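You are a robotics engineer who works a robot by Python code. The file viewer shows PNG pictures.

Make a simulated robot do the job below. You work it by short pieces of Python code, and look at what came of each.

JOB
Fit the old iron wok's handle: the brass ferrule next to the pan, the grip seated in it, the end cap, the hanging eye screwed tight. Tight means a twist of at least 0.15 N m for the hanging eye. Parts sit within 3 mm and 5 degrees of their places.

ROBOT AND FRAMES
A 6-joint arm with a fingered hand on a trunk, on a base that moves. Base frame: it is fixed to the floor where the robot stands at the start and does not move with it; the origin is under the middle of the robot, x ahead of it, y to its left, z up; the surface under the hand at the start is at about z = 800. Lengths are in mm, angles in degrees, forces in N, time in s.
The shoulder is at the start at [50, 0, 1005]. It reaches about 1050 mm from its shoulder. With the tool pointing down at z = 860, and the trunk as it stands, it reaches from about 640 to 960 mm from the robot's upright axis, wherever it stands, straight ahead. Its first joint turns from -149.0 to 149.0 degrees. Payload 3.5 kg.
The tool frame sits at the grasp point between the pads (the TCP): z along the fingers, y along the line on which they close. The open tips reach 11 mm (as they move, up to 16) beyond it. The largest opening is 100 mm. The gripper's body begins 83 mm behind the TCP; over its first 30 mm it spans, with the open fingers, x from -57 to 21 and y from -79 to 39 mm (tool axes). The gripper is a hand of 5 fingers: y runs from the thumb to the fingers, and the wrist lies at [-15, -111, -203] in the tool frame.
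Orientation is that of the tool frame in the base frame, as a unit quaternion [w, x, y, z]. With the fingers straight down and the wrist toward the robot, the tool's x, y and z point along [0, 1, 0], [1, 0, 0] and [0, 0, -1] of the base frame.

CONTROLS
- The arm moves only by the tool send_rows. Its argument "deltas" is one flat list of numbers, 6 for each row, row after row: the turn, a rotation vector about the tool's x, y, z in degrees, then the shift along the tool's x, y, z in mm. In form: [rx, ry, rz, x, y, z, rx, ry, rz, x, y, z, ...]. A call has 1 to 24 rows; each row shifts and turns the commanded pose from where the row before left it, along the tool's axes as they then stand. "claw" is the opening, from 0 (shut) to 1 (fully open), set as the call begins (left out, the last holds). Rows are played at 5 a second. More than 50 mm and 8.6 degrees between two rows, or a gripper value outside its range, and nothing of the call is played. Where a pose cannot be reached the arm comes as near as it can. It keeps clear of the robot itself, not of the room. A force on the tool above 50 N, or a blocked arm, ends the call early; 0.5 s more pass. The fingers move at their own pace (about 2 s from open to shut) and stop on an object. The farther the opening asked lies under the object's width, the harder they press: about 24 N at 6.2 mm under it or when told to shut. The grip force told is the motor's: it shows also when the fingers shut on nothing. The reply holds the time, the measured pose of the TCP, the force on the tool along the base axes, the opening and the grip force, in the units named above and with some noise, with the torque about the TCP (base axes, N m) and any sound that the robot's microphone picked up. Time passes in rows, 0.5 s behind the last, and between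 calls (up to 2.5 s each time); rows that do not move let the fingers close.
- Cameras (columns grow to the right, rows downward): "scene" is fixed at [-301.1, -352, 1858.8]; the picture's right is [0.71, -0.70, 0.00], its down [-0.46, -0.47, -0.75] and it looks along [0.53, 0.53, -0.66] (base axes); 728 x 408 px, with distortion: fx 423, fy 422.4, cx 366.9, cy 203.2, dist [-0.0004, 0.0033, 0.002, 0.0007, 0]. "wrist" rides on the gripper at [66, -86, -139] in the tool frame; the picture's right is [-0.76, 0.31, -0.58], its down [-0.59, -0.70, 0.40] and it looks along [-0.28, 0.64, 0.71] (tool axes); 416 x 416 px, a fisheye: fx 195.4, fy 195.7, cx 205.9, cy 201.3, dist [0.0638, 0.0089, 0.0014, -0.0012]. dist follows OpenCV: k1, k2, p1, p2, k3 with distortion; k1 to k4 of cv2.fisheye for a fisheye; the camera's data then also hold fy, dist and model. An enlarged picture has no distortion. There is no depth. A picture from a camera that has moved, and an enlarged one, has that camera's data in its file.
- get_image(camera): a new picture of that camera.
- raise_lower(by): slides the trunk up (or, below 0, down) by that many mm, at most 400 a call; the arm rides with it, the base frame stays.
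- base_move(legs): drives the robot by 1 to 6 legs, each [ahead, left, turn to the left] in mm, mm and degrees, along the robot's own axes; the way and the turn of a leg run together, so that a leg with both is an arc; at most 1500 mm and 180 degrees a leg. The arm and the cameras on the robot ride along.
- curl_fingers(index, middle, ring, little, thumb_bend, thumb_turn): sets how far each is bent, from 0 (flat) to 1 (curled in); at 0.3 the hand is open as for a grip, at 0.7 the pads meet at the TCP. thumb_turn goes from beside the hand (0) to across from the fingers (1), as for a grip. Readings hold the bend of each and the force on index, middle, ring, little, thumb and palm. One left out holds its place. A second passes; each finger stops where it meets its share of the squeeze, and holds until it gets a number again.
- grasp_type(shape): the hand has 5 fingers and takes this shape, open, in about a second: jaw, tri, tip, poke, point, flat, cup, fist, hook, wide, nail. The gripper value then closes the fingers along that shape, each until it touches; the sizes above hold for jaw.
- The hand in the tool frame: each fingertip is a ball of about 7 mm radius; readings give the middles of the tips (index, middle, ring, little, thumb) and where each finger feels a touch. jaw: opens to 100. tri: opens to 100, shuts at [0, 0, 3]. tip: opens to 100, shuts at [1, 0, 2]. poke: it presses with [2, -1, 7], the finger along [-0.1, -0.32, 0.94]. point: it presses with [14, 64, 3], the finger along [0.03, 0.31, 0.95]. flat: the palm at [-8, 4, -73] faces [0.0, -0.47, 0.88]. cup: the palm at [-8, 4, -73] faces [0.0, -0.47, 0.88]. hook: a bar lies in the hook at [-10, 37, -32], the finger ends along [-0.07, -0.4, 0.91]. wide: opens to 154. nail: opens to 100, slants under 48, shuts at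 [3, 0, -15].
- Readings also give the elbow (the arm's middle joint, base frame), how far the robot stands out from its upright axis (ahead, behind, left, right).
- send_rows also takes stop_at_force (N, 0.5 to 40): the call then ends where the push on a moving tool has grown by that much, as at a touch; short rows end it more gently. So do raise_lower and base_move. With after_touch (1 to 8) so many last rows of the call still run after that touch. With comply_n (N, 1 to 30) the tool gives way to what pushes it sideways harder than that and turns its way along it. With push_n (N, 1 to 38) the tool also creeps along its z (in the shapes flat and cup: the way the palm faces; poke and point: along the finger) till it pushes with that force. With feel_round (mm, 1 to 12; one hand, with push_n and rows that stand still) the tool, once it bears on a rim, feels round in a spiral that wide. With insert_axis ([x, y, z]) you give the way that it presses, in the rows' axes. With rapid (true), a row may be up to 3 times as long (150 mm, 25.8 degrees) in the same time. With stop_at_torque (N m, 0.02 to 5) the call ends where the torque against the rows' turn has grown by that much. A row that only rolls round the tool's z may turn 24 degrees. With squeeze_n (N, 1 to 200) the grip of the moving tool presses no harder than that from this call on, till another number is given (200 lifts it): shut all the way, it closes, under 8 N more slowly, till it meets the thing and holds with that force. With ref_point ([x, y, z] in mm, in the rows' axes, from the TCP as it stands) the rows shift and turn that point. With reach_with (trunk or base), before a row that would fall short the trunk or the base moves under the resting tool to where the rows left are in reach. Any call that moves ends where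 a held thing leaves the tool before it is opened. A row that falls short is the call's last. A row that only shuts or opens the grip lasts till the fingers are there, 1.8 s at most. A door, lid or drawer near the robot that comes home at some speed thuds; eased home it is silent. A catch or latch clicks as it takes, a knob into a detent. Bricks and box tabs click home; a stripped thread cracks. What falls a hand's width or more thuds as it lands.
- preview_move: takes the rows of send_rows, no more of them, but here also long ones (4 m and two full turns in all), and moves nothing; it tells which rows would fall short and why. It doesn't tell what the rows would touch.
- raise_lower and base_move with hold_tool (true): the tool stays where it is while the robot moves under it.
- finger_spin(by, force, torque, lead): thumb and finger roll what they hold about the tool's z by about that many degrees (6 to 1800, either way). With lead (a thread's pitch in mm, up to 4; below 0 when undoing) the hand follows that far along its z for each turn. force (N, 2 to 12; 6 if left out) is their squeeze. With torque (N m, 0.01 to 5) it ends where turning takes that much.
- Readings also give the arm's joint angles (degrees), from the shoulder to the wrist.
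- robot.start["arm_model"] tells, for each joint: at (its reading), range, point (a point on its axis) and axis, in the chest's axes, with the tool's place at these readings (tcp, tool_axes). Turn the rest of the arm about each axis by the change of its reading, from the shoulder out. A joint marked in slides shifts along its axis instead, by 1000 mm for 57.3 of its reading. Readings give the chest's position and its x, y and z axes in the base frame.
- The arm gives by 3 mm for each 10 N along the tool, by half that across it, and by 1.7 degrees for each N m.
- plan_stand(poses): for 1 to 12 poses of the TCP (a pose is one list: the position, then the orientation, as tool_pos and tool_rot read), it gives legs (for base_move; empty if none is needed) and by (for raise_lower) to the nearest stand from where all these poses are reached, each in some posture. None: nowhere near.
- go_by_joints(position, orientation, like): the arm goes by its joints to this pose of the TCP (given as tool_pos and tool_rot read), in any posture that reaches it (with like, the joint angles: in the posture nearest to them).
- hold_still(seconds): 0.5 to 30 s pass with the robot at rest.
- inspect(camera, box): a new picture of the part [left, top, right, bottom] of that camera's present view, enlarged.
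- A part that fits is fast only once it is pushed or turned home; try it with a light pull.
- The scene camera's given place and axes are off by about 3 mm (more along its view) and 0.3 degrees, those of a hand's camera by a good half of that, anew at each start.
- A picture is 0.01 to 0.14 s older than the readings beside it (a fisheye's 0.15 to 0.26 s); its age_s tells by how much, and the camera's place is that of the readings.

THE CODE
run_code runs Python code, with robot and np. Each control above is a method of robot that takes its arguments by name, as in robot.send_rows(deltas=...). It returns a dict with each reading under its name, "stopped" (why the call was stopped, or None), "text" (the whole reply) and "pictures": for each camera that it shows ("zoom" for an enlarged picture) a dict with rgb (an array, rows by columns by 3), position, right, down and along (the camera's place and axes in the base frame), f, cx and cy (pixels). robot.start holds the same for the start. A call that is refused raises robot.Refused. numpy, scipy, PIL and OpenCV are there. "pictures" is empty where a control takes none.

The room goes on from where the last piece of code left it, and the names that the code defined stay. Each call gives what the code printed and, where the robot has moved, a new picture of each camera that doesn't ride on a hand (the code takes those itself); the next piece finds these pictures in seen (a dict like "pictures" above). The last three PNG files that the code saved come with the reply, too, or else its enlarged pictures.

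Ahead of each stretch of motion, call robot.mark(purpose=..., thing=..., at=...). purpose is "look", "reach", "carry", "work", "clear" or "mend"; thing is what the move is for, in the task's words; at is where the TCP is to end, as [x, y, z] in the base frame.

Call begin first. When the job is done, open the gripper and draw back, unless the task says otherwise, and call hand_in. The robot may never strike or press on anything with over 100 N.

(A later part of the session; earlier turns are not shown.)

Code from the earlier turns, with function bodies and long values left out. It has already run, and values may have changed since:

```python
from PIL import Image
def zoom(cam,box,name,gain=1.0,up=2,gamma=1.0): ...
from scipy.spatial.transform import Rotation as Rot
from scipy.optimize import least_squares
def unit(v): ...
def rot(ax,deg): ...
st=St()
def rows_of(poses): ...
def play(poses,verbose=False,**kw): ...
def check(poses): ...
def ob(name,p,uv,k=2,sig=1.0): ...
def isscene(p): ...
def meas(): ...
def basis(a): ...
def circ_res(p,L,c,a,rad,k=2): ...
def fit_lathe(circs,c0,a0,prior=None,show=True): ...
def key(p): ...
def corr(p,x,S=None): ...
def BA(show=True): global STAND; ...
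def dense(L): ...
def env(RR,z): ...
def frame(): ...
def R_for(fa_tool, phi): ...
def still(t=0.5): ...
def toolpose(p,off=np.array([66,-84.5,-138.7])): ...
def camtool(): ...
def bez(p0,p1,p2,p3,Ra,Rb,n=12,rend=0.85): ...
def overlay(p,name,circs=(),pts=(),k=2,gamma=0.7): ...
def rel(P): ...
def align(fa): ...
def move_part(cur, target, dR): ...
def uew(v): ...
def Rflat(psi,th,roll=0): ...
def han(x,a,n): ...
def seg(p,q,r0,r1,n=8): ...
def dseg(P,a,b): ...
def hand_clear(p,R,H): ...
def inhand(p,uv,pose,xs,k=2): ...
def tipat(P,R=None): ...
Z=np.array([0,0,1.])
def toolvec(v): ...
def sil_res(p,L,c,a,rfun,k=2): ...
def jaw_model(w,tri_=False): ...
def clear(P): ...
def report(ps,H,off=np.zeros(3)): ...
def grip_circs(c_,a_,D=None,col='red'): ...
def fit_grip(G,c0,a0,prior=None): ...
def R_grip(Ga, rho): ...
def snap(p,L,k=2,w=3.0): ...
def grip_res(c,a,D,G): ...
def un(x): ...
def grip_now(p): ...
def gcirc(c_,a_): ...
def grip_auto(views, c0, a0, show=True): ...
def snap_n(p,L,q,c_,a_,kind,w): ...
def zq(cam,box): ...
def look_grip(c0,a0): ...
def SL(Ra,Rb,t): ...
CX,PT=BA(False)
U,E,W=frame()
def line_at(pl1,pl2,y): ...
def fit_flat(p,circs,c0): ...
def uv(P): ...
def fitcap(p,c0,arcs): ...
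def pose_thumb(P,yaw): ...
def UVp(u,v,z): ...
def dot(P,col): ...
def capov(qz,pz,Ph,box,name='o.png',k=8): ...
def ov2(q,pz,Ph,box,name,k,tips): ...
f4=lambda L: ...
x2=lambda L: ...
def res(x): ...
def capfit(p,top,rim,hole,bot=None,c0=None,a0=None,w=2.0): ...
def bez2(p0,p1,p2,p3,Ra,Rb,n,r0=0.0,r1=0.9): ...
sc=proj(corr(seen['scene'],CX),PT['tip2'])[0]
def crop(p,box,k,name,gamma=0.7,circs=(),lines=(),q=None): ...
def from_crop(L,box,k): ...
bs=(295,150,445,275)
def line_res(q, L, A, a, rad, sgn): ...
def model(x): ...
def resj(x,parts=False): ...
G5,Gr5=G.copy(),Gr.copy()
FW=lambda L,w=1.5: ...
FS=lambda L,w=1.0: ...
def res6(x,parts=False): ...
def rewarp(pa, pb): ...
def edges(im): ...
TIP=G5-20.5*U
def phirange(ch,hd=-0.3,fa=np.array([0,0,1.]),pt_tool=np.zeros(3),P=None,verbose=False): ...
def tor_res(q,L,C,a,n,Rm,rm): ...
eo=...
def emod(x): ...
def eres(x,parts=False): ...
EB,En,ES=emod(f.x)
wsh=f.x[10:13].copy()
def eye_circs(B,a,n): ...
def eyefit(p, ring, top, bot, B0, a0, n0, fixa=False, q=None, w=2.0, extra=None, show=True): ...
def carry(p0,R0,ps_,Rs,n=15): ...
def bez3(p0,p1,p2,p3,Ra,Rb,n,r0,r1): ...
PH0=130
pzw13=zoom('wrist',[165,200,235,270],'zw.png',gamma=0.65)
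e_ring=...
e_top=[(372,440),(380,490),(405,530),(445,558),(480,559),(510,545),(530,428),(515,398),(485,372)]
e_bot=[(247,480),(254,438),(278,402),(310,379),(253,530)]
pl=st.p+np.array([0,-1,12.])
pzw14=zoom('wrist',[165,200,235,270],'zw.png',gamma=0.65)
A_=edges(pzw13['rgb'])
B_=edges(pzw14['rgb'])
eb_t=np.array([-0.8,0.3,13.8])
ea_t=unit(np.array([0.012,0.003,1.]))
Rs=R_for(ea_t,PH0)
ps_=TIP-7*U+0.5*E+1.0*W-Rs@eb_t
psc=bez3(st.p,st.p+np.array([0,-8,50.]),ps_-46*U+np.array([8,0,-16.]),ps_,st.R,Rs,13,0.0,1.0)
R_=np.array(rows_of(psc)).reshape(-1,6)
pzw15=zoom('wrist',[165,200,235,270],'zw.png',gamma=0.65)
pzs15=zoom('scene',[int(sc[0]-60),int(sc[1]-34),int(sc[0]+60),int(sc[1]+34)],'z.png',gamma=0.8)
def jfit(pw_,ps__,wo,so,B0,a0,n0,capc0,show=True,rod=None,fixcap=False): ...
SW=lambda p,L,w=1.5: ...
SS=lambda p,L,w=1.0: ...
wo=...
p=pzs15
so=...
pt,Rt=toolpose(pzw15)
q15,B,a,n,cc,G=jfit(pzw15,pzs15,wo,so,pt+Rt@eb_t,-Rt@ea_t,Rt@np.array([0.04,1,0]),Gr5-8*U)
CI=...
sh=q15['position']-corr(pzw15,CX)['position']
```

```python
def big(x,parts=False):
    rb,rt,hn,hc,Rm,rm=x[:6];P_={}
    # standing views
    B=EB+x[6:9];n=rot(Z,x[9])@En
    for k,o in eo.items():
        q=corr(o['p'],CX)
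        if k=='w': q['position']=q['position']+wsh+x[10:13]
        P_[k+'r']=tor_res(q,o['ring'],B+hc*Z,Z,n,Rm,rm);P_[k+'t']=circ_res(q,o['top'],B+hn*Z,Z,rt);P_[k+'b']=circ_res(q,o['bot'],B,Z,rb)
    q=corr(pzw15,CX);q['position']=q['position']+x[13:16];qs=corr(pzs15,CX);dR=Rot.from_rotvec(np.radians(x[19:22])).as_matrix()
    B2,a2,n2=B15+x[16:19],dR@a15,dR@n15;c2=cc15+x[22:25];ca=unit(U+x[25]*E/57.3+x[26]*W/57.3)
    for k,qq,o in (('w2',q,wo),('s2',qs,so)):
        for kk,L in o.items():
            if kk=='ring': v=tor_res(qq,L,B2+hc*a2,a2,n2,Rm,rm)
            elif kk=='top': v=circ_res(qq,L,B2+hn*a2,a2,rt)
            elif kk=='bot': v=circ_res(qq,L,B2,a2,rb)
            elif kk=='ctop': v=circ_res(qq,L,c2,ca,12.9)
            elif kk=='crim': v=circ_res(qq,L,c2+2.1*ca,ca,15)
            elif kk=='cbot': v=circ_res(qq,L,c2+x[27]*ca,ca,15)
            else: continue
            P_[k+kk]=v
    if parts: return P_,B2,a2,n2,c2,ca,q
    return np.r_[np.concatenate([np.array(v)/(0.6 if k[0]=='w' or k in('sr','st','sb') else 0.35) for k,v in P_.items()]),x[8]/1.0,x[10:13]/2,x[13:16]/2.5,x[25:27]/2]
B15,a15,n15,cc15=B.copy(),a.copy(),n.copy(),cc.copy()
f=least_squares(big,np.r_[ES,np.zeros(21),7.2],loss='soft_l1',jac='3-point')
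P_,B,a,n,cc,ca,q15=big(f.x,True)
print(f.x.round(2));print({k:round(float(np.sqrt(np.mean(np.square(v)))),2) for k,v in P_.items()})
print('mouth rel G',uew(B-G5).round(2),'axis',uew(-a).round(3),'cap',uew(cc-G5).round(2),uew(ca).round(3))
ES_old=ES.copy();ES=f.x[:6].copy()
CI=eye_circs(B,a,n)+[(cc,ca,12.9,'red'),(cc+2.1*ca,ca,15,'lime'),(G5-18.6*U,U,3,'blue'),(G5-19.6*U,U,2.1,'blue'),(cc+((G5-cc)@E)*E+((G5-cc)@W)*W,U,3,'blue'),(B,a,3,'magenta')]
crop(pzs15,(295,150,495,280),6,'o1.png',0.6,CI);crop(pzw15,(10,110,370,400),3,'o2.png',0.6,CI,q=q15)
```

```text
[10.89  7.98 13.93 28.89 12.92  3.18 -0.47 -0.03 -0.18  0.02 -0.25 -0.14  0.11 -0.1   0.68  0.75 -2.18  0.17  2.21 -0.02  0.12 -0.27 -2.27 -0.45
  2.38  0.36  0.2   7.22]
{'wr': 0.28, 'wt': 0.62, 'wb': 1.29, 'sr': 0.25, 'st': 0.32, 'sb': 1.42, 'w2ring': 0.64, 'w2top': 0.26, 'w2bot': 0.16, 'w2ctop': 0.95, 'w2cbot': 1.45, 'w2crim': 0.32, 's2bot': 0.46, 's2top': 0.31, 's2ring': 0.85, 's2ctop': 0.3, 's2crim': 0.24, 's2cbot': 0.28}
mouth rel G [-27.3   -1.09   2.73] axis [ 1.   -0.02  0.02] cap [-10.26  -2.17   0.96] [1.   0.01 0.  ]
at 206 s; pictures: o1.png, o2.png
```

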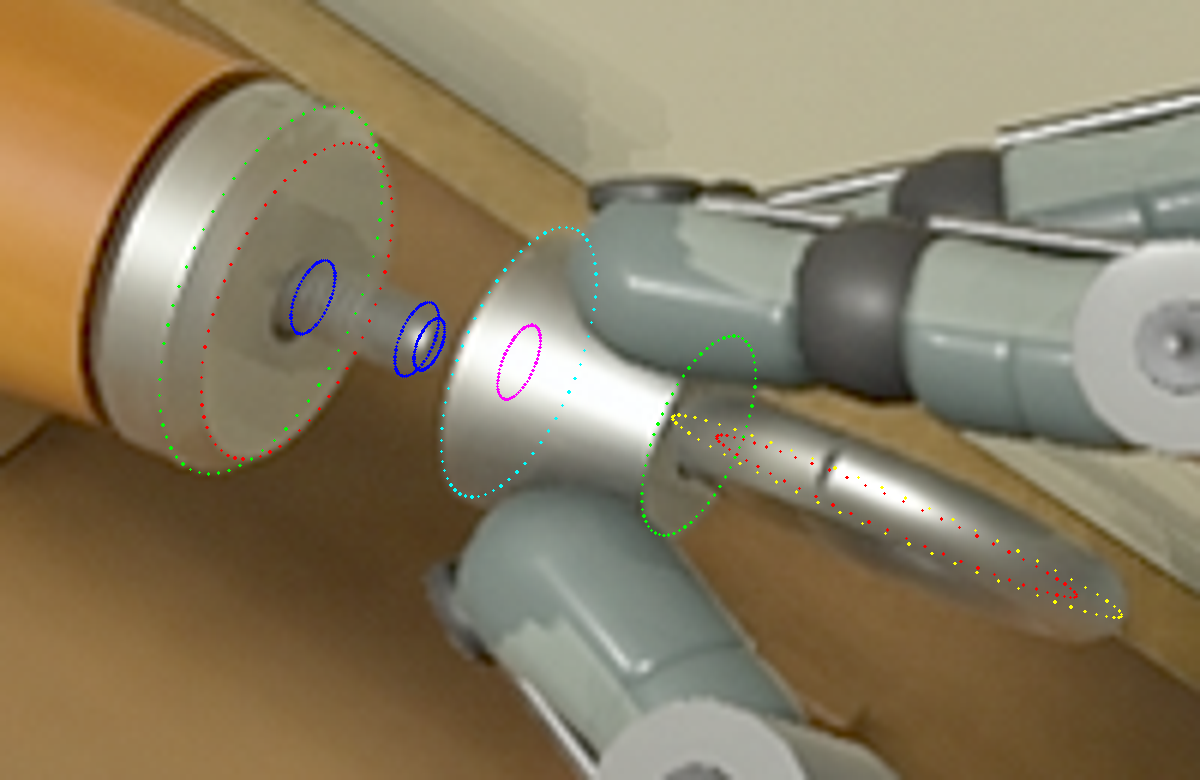

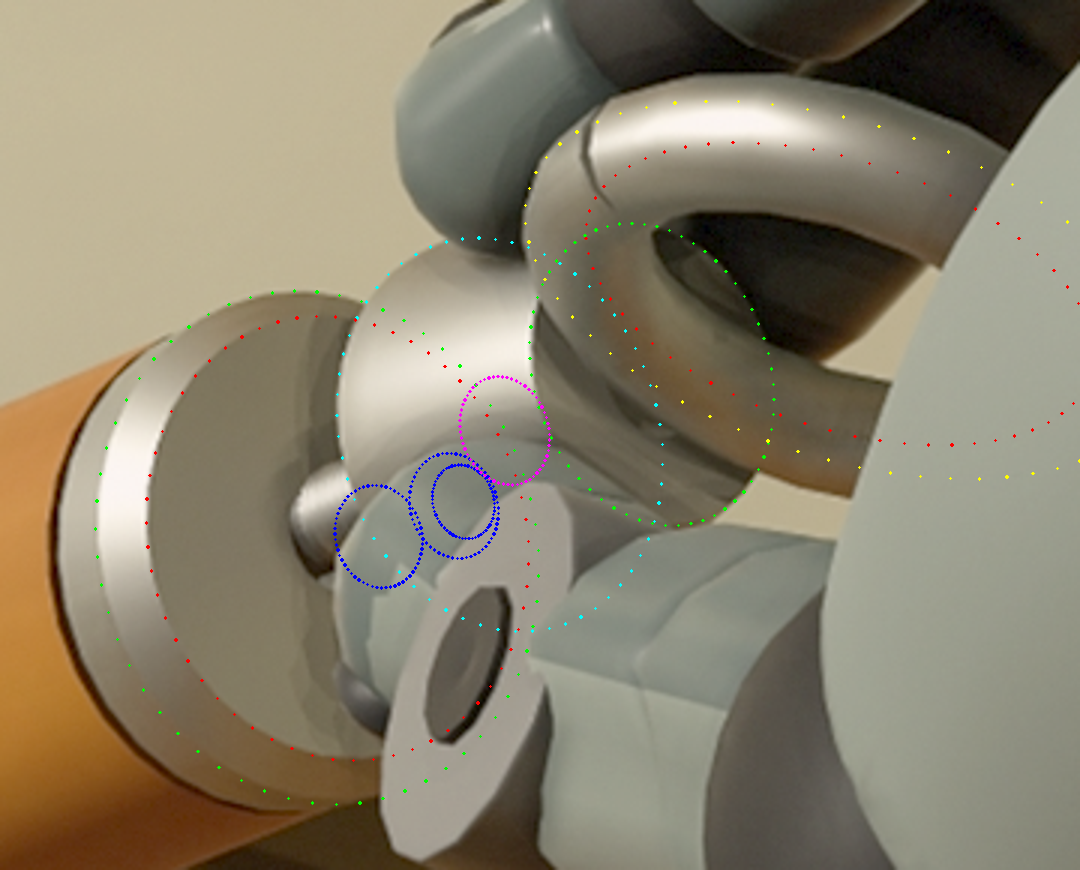

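```python
dR=align(-a)
pn,Rn=move_part(B,B+4.0*U-1.15*E-0.7*W,dR)
ps=[(st.p+0.6*(pn-st.p),SL(st.R,Rn,0.6)),(pn,Rn)]+[(pn+s*U,Rn) for s in np.arange(1,11)*1.2]
print(robot.preview_move(deltas=rows_of(ps))['text'].split('\n')[0])
robot.mark(purpose='carry',thing='hanging eye',at=[float(x) for x in pn+3*U])
p_before=meas()[0];cmd_before=st.p.copy()
r=play(ps,verbose=True,stop_at_force=2)
print('moved',uew(meas()[0]-p_before),'F',uew(np.array(r['wrist_force'])))
pzw16=zoom('wrist',[165,200,235,270],'zw.png',gamma=0.65)
pzs16=zoom('scene',[int(sc[0]-60),int(sc[1]-34),int(sc[0]+60),int(sc[1]+34)],'z.png',gamma=0.8)
crop(pzs16,bs,8,'o1.png',gamma=0.6)
```

```text
every row is in reach
time: 208.2
tool_pos: [589.8, -208.0, 952.2]
tool_rot: [-0.21, 0.383, 0.723, 0.535]
wrist_force: [0.3, -0.1, 1.2]
torque: [0.01, 0.0, 0.0]
grip_width: 10.9
finger_force: 3.5
shape: tri
bend: [0.69, 0.66, 0.99, 1.0, 0.63, 1.0]
finger forces: [2.7, 2.7, 0.1, 0.1, 3.3, 0.0]
fingertips: [[8.6, 8.2, 1.5], [-9.2, 12.8, 2.8], [-23.1, -18.2, -50.2], [-31.2, -16.9, -56.8], [-0.3, -15.6, 1.8]]
touch: [[4.5, 5.4, 3.6], [-6.3, 7.2, 4.9], -, -, [0.4, -9.0, 4.2]]
joint angles: [30.4, 76.9, 0.0, 13.9, 96.1, -88.0, -57.6]
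elbow: [404.3, -368.3, 964.9]
joints allow a turn about the tool's z of: [150.0, 0.0]
trunk travel left (down, up): [-602.0, 108.0]
robot x, y, heading: [-163.3, -59.0, -0.2]
stands out: [803.0, 341.0, 310.0, 413.0]
chest position: [-165.1, -60.0, 1107.4]
chest axes: [[1.0, -0.0034, -0.0008], [0.0034, 1.0, 0.0001], [0.0008, -0.0001, 1.0]]
stopped in row 11: the force on the tool changed by as much as was asked; the commanded pose now lies on the row's line, as far along as the tool got
  err [ 0.23 -2.9   2.43] [-0.07 -0.19  0.16]
moved [13.03 -1.21 -0.5 ] F [-0.44  0.31  1.12]
zw.png 5.68 times; it has an f, cx and cy of its own (416, 416, 3) 1110.3 243.5 7.4
z.png 5.99 times; it has an f, cx and cy of its own (409, 728, 3) 2534.0 -808.7 -224.5
at 208 s; pictures: scene, zw.png, z.png, o1.png
```

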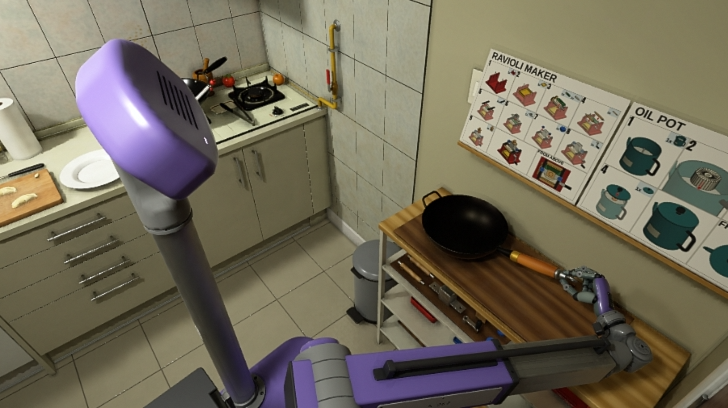

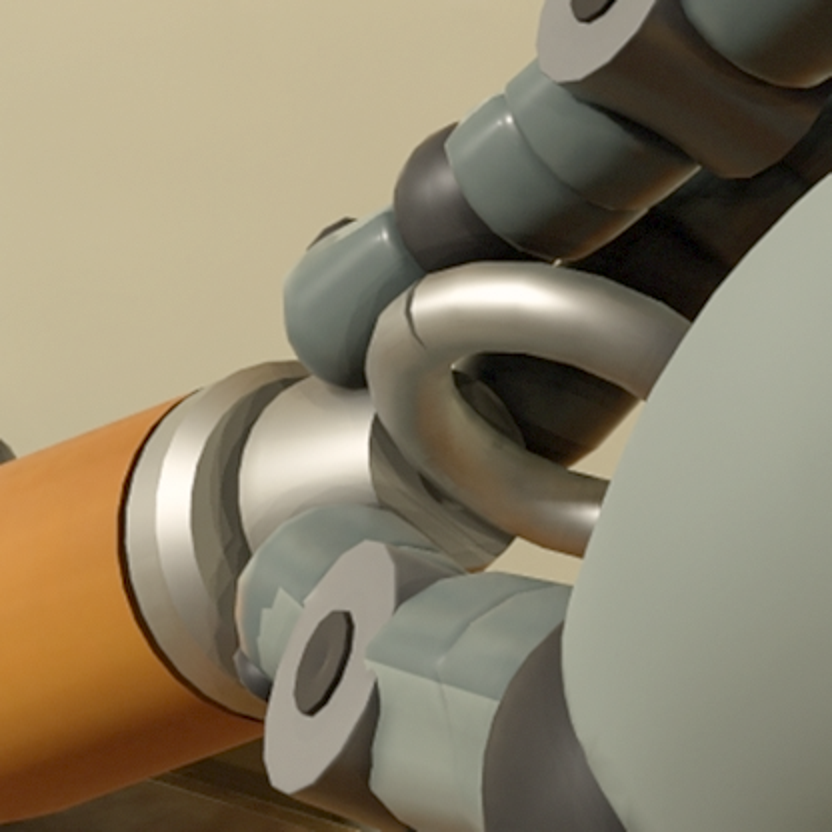

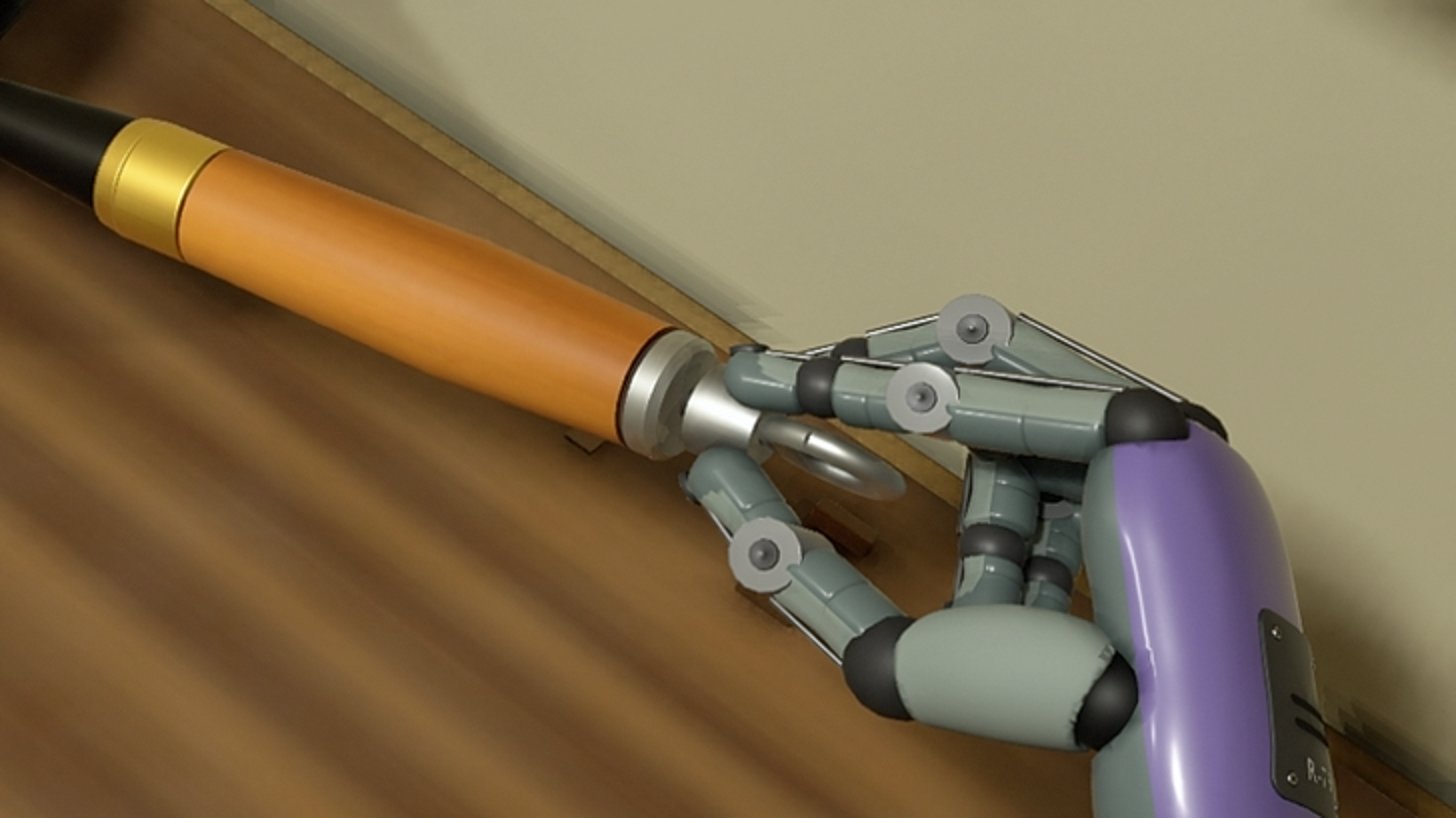

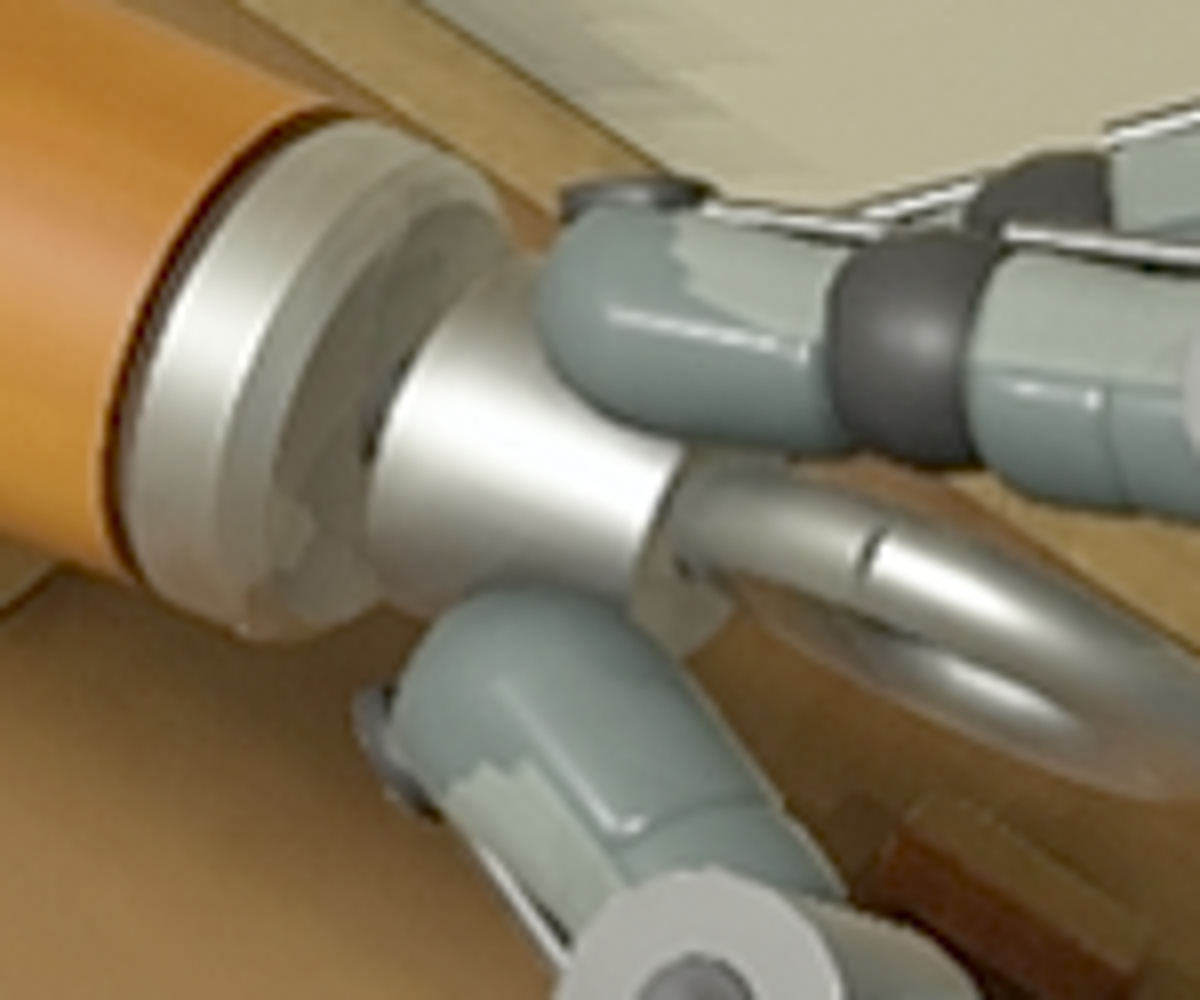

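```python
mt=np.array([-0.5,-0.3,13.7])
def roll_poses(deg,n,adv=0.0,lat=np.zeros(3),ease=True,pt_=None):
    pt_=mt if pt_ is None else pt_
    c_=st.p+st.R@pt_;out=[]
    for s in np.arange(1,n+1)/n:
        t=0.6*s+0.4*(3*s*s-2*s**3) if ease else s
        R=rot(U,deg*t)@st.R;out.append((c_+adv*t*U+min(1,3*s)*lat-R@pt_,R))
    return out
def phi_of(R): return np.degrees(np.arctan2(R[:,1]@E,-R[:,1]@W))
print(phi_of(st.R))
ps=roll_poses(100,8,adv=0.3,lat=0.5*W+0.3*E)
print(phi_of(ps[-1][1]));report(ps,jaw_model(14,True))
print(robot.preview_move(deltas=rows_of(ps))['text'].split('\n')[0])
robot.mark(purpose='work',thing='hanging eye (screw it on)',at=[float(x) for x in ps[-1][0]])
p_before=meas()[0]
r=play(ps+[ps[-1]]*2,verbose=True,push_n=2,squeeze_n=9,stop_at_torque=0.3)
print('moved',uew(meas()[0]-p_before),'F',uew(np.array(r['wrist_force'])),'T',uew(np.array(r['torque'])))
pzw17=zoom('wrist',[165,200,235,270],'zw.png',gamma=0.65)
pzs17=zoom('scene',[int(sc[0]-60),int(sc[1]-34),int(sc[0]+60),int(sc[1]+34)],'z.png',gamma=0.8)
crop(pzs17,bs,8,'o1.png',gamma=0.6)
```

```text
130.23262193009018
30.23262193009017
        ['wok', 'handle', 'mat', 'wall', 'ledge', 'eye', 'side']
 fingers [208.   5. 103. 119.  96.  88. 243.] [2 4 3 0 0 0 4]
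   thumb [209.   4. 116. 170.  88.  80. 218.] [6 0 0 7 7 0 0]
    body [278.  66. 102. 112.  79.  73. 167.] [1 7 5 0 7 0 0]
   wrist [343. 139.  94. 179.  68.  47.  68.] [4 0 0 7 7 0 0]
     cam [357. 169. 159. 132.  19.  78. 165.] [1 7 0 7 7 0 0]
every row is in reach
time: 210.3
tool_pos: [592.0, -209.5, 951.5]
tool_rot: [-0.558, 0.792, 0.184, 0.164]
wrist_force: [0.1, -1.6, 0.7]
mean force: [-0.24, -1.54, 1.64]
torque: [0.0, 0.0, 0.01]
grip_width: 8.0
finger_force: 9.2
shape: tri
bend: [0.71, 0.66, 1.0, 1.0, 0.65, 1.0]
finger forces: [2.8, 4.8, 0.0, 0.0, 7.2, 0.0]
fingertips: [[8.2, 6.6, 3.0], [-9.4, 12.5, 3.9], [-21.5, -19.3, -54.8], [-31.7, -17.0, -62.0], [-0.8, -13.8, 2.8]]
touch: [[4.2, 2.9, 2.9], [-6.8, 7.5, 5.2], -, -, [-2.3, -9.4, 2.4]]
joint angles: [25.9, 89.7, 0.0, 12.7, 41.0, -87.1, 47.7]
elbow: [420.5, -324.1, 1102.4]
joints allow a turn about the tool's z of: [50.0, -100.0]
trunk travel left (down, up): [-602.0, 108.0]
robot x, y, heading: [-163.3, -59.0, -0.2]
stands out: [792.0, 341.0, 310.0, 369.0]
chest position: [-165.1, -60.0, 1107.3]
chest axes: [[1.0, -0.0034, -0.0008], [0.0034, 1.0, 0.0001], [0.0008, -0.0001, 1.0]]
  err [ 0.44 -1.53 -0.31] [ 0.03  0.1  -0.28]
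moved [-1.02  2.33 -1.07] F [-1.72  0.24  0.18] T [-0.    0.    0.01]
zw.png 5.68 times; it has an f, cx and cy of its own (416, 416, 3) 1110.3 243.5 7.4
z.png 5.99 times; it has an f, cx and cy of its own (409, 728, 3) 2534.0 -808.7 -224.5
at 210 s; pictures: scene, zw.png, z.png, o1.png
```

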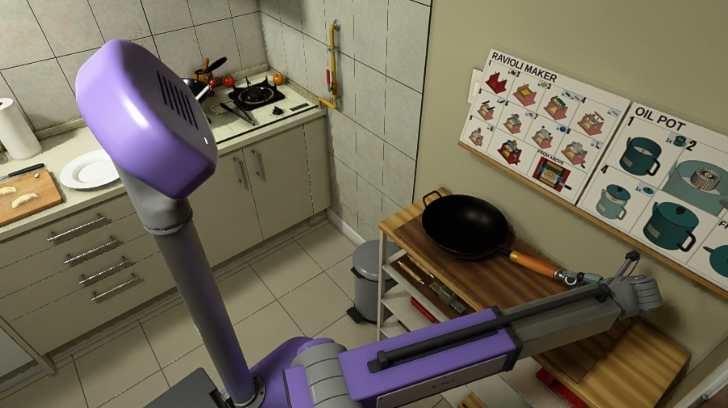

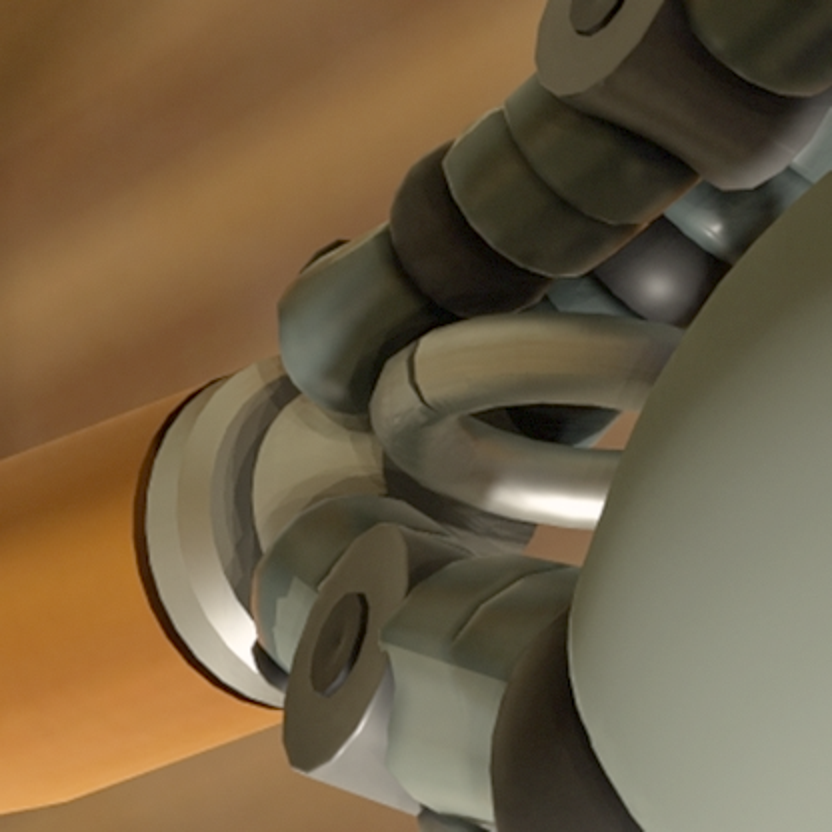

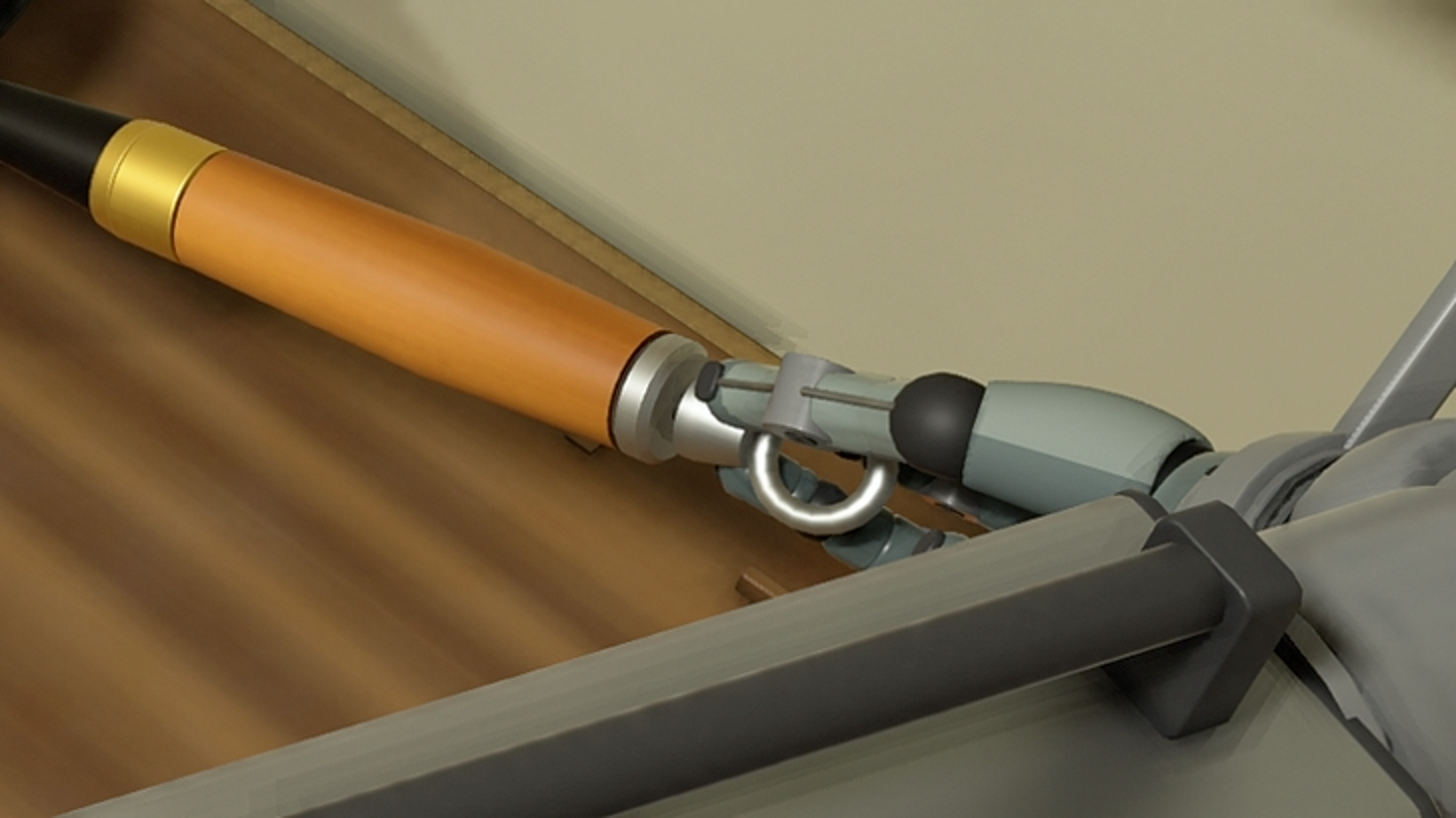

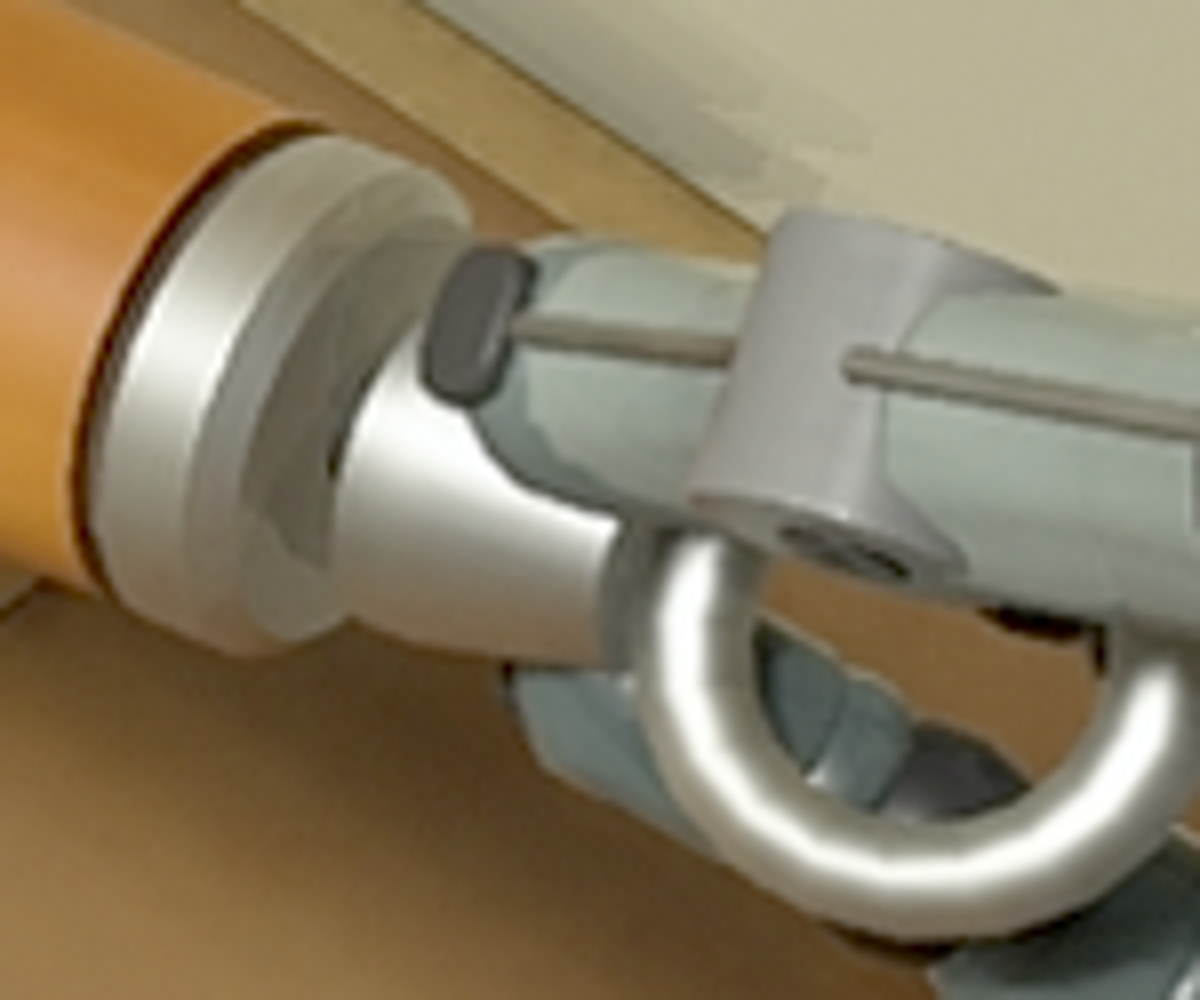

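```python
def gapfit(ps__,so,pw_=None,wo=None,G0=None,n0=None,gap0=4.0,tilt=0.5,show=True):
    # rod line through the cap (cap sags 1 mm), eye on the same line; returns gap nut-cap
    rb,rt,hn,hc,Rm,rm=ES;qs0=corr(ps__,CX);qw0=corr(pw_,CX) if pw_ is not None else None
    dray=unit(G0-qs0['position'])
    def un(x):
        cc=G0+x[0:3];u=unit(U+x[3]*E/57.3+x[4]*W/57.3)
        B=cc-x[5]*u+(x[6])*E+(1.0+x[7])*W;a=-unit(u+x[8]*E/57.3+x[9]*W/57.3)
        n=rot(U,x[10])@n0;n=unit(n-(n@a)*a)
        q=None
        if qw0 is not None: q=dict(qw0);q['position']=qw0['position']+x[11:14]
        return q,B,a,n,cc,u
    def res(x,parts=False):
        q,B,a,n,cc,u=un(x);P_={}
        for k,qq,o in (('w',q,wo),('s',qs0,so)):
            if qq is None or not o: continue
            for kk,L in o.items():
                if kk=='ring': v=tor_res(qq,L,B+hc*a,a,n,Rm,rm)
                elif kk=='top': v=circ_res(qq,L,B+hn*a,a,rt)
                elif kk=='bot': v=circ_res(qq,L,B,a,rb)
                elif kk=='ctop': v=circ_res(qq,L,cc,u,12.9)
                elif kk=='crim': v=circ_res(qq,L,cc+2.1*u,u,15)
                elif kk=='cbot': v=circ_res(qq,L,cc+7.2*u,u,15)
                P_[k+kk]=v
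        if parts: return P_
        return np.r_[np.concatenate([np.array(v)/(0.6 if k[0]=='w' else 0.35) for k,v in P_.items()]),x[0]/3,x[1]/3,x[2]/0.5,x[3:5]/0.5,x[6:8]/0.3,x[8:10]/tilt,x[10]/60,x[11:14]/2.5]
    x0=np.zeros(14);x0[5]=gap0
    f=least_squares(res,x0,loss='soft_l1',jac='3-point');q,B,a,n,cc,u=un(f.x)
    if show:
        print({k:round(float(np.sqrt(np.mean(np.square(v)))),2) for k,v in res(f.x,True).items()})
        print('gap %.2f'%f.x[5],'lat',f.x[6:8].round(2),'tilt',f.x[8:10].round(1),'cap shift',uew(cc-CC0).round(2),'ring normal phi %.1f'%np.degrees(np.arctan2(n@E,-n@W)))
    return q,B,a,n,cc,u
CC0=cc15.copy()
nphi=lambda ph:np.sin(np.radians(ph))*E-np.cos(np.radians(ph))*W
p=pzs16
so16=dict(bot=SS(p,[(367,520),(373,450),(397,380),(435,315),(475,275),(372,575)]),top=SS(p,[(632,590),(642,540),(665,485),(700,645),(725,615)]),
 ring=SS(p,[(750,472),(850,490),(950,530),(1050,570),(800,640),(900,700),(1000,755),(1100,792)]),
 ctop=SS(p,[(270,530),(278,460),(305,360),(350,275),(275,580)]),crim=SS(p,[(214,510),(228,415),(265,310),(318,225)]),cbot=SS(p,[(128,440),(150,350),(195,250),(255,170),(125,530)]))
p=pzw16
wo16=dict(ring=SW(p,[(366,370),(373,330),(402,293),(445,268),(495,261),(555,265),(615,283),(670,309),(378,418),(412,456),(525,540),(580,555),(453,372),(483,355),(528,356),(600,378),(640,398),(463,402),(500,435),(550,463),(600,479)]),
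 top=SW(p,[(369,450),(377,495),(510,550),(522,440)]),bot=SW(p,[(238,485),(246,440),(268,405),(298,382),(244,535)]),
 ctop=SW(p,[(190,520),(197,460),(222,408),(202,590)]),cbot=SW(p,[(126,535),(134,475),(158,425),(140,610),(175,668),(228,708)]),crim=SW(p,[(156,520),(163,465),(220,380),(270,361),(168,595)]))
o16=gapfit(pzs16,so16,pzw16,wo16,G0=CC0,n0=nphi(130),tilt=3)
p=pzs17
so17=dict(bot=SS(p,[(330,540),(336,470),(360,400),(400,335),(335,590)]),top=SS(p,[(598,600),(603,565),(617,525),(602,640)]),
 ring=SS(p,[(638,680),(655,770),(710,860),(800,915),(920,945),(1040,925),(1130,865),(752,640),(765,720),(810,790),(900,826),(1000,810),(1075,745),(1105,670)]),
 ctop=SS(p,[(238,550),(245,480),(272,380),(315,295),(243,600),(285,640)]),crim=SS(p,[(182,520),(196,430),(232,325),(285,240)]),cbot=SS(p,[(96,460),(118,365),(163,265),(223,185),(93,545)]))
p=pzw17
wo17=dict(ring=SW(p,[(369,410),(378,375),(410,345),(460,320),(520,311),(580,312),(640,320),(385,455),(425,485),(480,510),(540,525),(590,529),(475,413),(520,404),(570,405),(620,410),(500,430),(550,445),(600,450)]),
 bot=SW(p,[(252,500),(257,455),(275,420),(297,398),(257,540)]),
 ctop=SW(p,[(210,510),(217,450),(240,400),(222,575)]),cbot=SW(p,[(146,520),(154,460),(178,412),(160,595),(195,655),(248,695)]),crim=SW(p,[(176,510),(184,452),(188,585),(215,635)]))
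o17=gapfit(pzs17,so17,pzw17,wo17,G0=CC0-2.5*E,n0=nphi(40),tilt=3)
def ov_gap(o,ps__,pw_=None,box=(285,150,485,290)):
    q,B,a,n,cc,u=o;CI=eye_circs(B,a,n)+[(cc,u,12.9,'red'),(cc+2.1*u,u,15,'lime'),(cc+7.2*u,u,15,'cyan')]
    crop(ps__,box,6,'o1.png',0.6,CI)
    if pw_ is not None: crop(pw_,(40,110,370,400),3,'o2.png',0.6,CI,q=q)
ov_gap(o17,pzs17,pzw17)
```

```text
{'wring': 0.72, 'wtop': 0.34, 'wbot': 0.14, 'wctop': 0.92, 'wcbot': 0.26, 'wcrim': 0.24, 'sbot': 0.33, 'stop': 0.12, 'sring': 0.91, 'sctop': 0.07, 'scrim': 0.17, 'scbot': 0.24}
gap 4.90 lat [-0.12 -0.06] tilt [-0.3  0.5] cap shift [-0.42 -0.96 -0.14] ring normal phi 128.7
{'wring': 0.5, 'wbot': 0.11, 'wctop': 0.67, 'wcbot': 0.14, 'wcrim': 1.07, 'sbot': 0.32, 'stop': 0.2, 'sring': 0.66, 'sctop': 0.37, 'scrim': 0.14, 'scbot': 0.34}
gap 4.87 lat [0.08 0.13] tilt [0.9 0.4] cap shift [ 0.1  -3.46  0.09] ring normal phi 46.6
at 210 s; pictures: o1.png, o2.png
```

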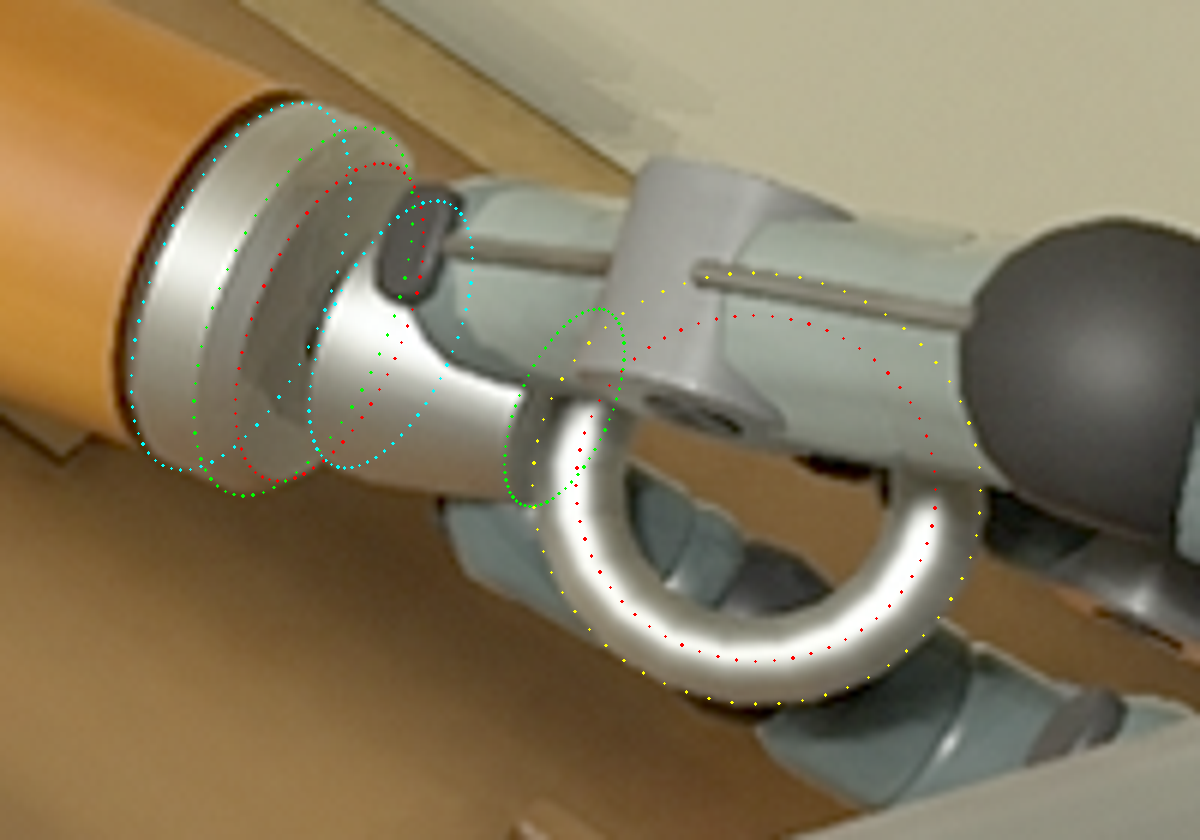

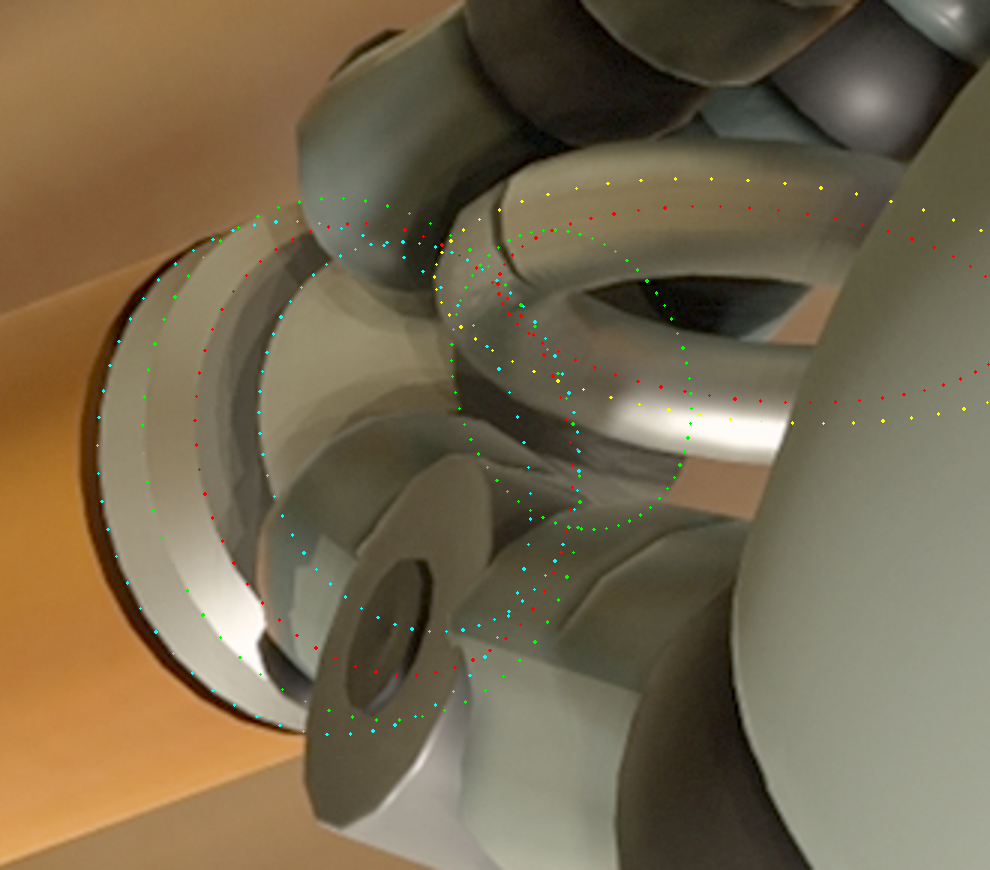

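```python
robot.mark(purpose='work',thing='hanging eye (light pull to check that the thread has caught)',at=[float(x) for x in st.p-2*U])
p_before=meas()[0]
r=play([(st.p-s*U,st.R) for s in (0.8,1.6,2.3,2.3,2.3)],verbose=True,stop_at_force=5)
print('moved',uew(meas()[0]-p_before),'F',uew(np.array(r.get('mean force',r['wrist_force']))))
pzw18=zoom('wrist',[165,200,235,270],'zw.png',gamma=0.65)
pzs18=zoom('scene',[int(sc[0]-60),int(sc[1]-34),int(sc[0]+60),int(sc[1]+34)],'z.png',gamma=0.8)
def cmp(pa,pb,box,k,name):
    A_=edges(pa['rgb']);B_=edges(pb['rgb']);im=(np.stack([A_,B_,B_],-1)[box[1]:box[3],box[0]:box[2]]*255).astype(np.uint8)
    Image.fromarray(im).resize((im.shape[1]*k,im.shape[0]*k),Image.BICUBIC).save(name)
cmp(pzs17,pzs18,(285,150,485,290),6,'o1.png');cmp(pzw17,pzw18,(40,110,370,400),3,'o2.png')
```

```text
time: 211.7
tool_pos: [592.0, -210.4, 951.3]
tool_rot: [-0.559, 0.792, 0.185, 0.164]
wrist_force: [-0.3, 1.3, -0.2]
mean force: [-0.32, 1.09, 0.39]
torque: [0.01, -0.01, 0.02]
grip_width: 9.2
finger_force: 8.8
shape: tri
bend: [0.7, 0.66, 1.0, 1.0, 0.65, 1.0]
finger forces: [2.0, 4.8, 0.1, 0.0, 6.7, 0.1]
fingertips: [[8.2, 6.6, 3.0], [-8.6, 11.9, 3.0], [-21.5, -19.3, -54.8], [-31.7, -17.0, -62.0], [0.7, -12.8, 2.3]]
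touch: [[4.0, 2.6, 3.6], [-6.8, 7.5, 4.9], -, -, [-0.8, -8.3, 3.4]]
joint angles: [25.9, 89.7, 0.0, 12.7, 41.1, -87.2, 47.5]
elbow: [423.3, -324.5, 1106.3]
joints allow a turn about the tool's z of: [50.0, -100.0]
trunk travel left (down, up): [-602.0, 108.0]
robot x, y, heading: [-163.3, -59.0, -0.2]
stands out: [793.0, 341.0, 310.0, 370.0]
chest position: [-165.0, -59.8, 1107.4]
chest axes: [[1.0, -0.0034, -0.0009], [0.0034, 1.0, -0.0001], [0.0009, 0.0001, 1.0]]
  err [ 0.2   1.28 -0.91] [ 0.07 -0.04  0.11]
moved [-0.79  0.08 -0.47] F [ 0.88 -0.42  0.7 ]
zw.png 5.68 times; it has an f, cx and cy of its own (416, 416, 3) 1110.3 243.5 7.4
z.png 5.99 times; it has an f, cx and cy of its own (409, 728, 3) 2534.0 -808.7 -224.5
at 212 s; pictures: scene, z.png, o1.png, o2.png
```

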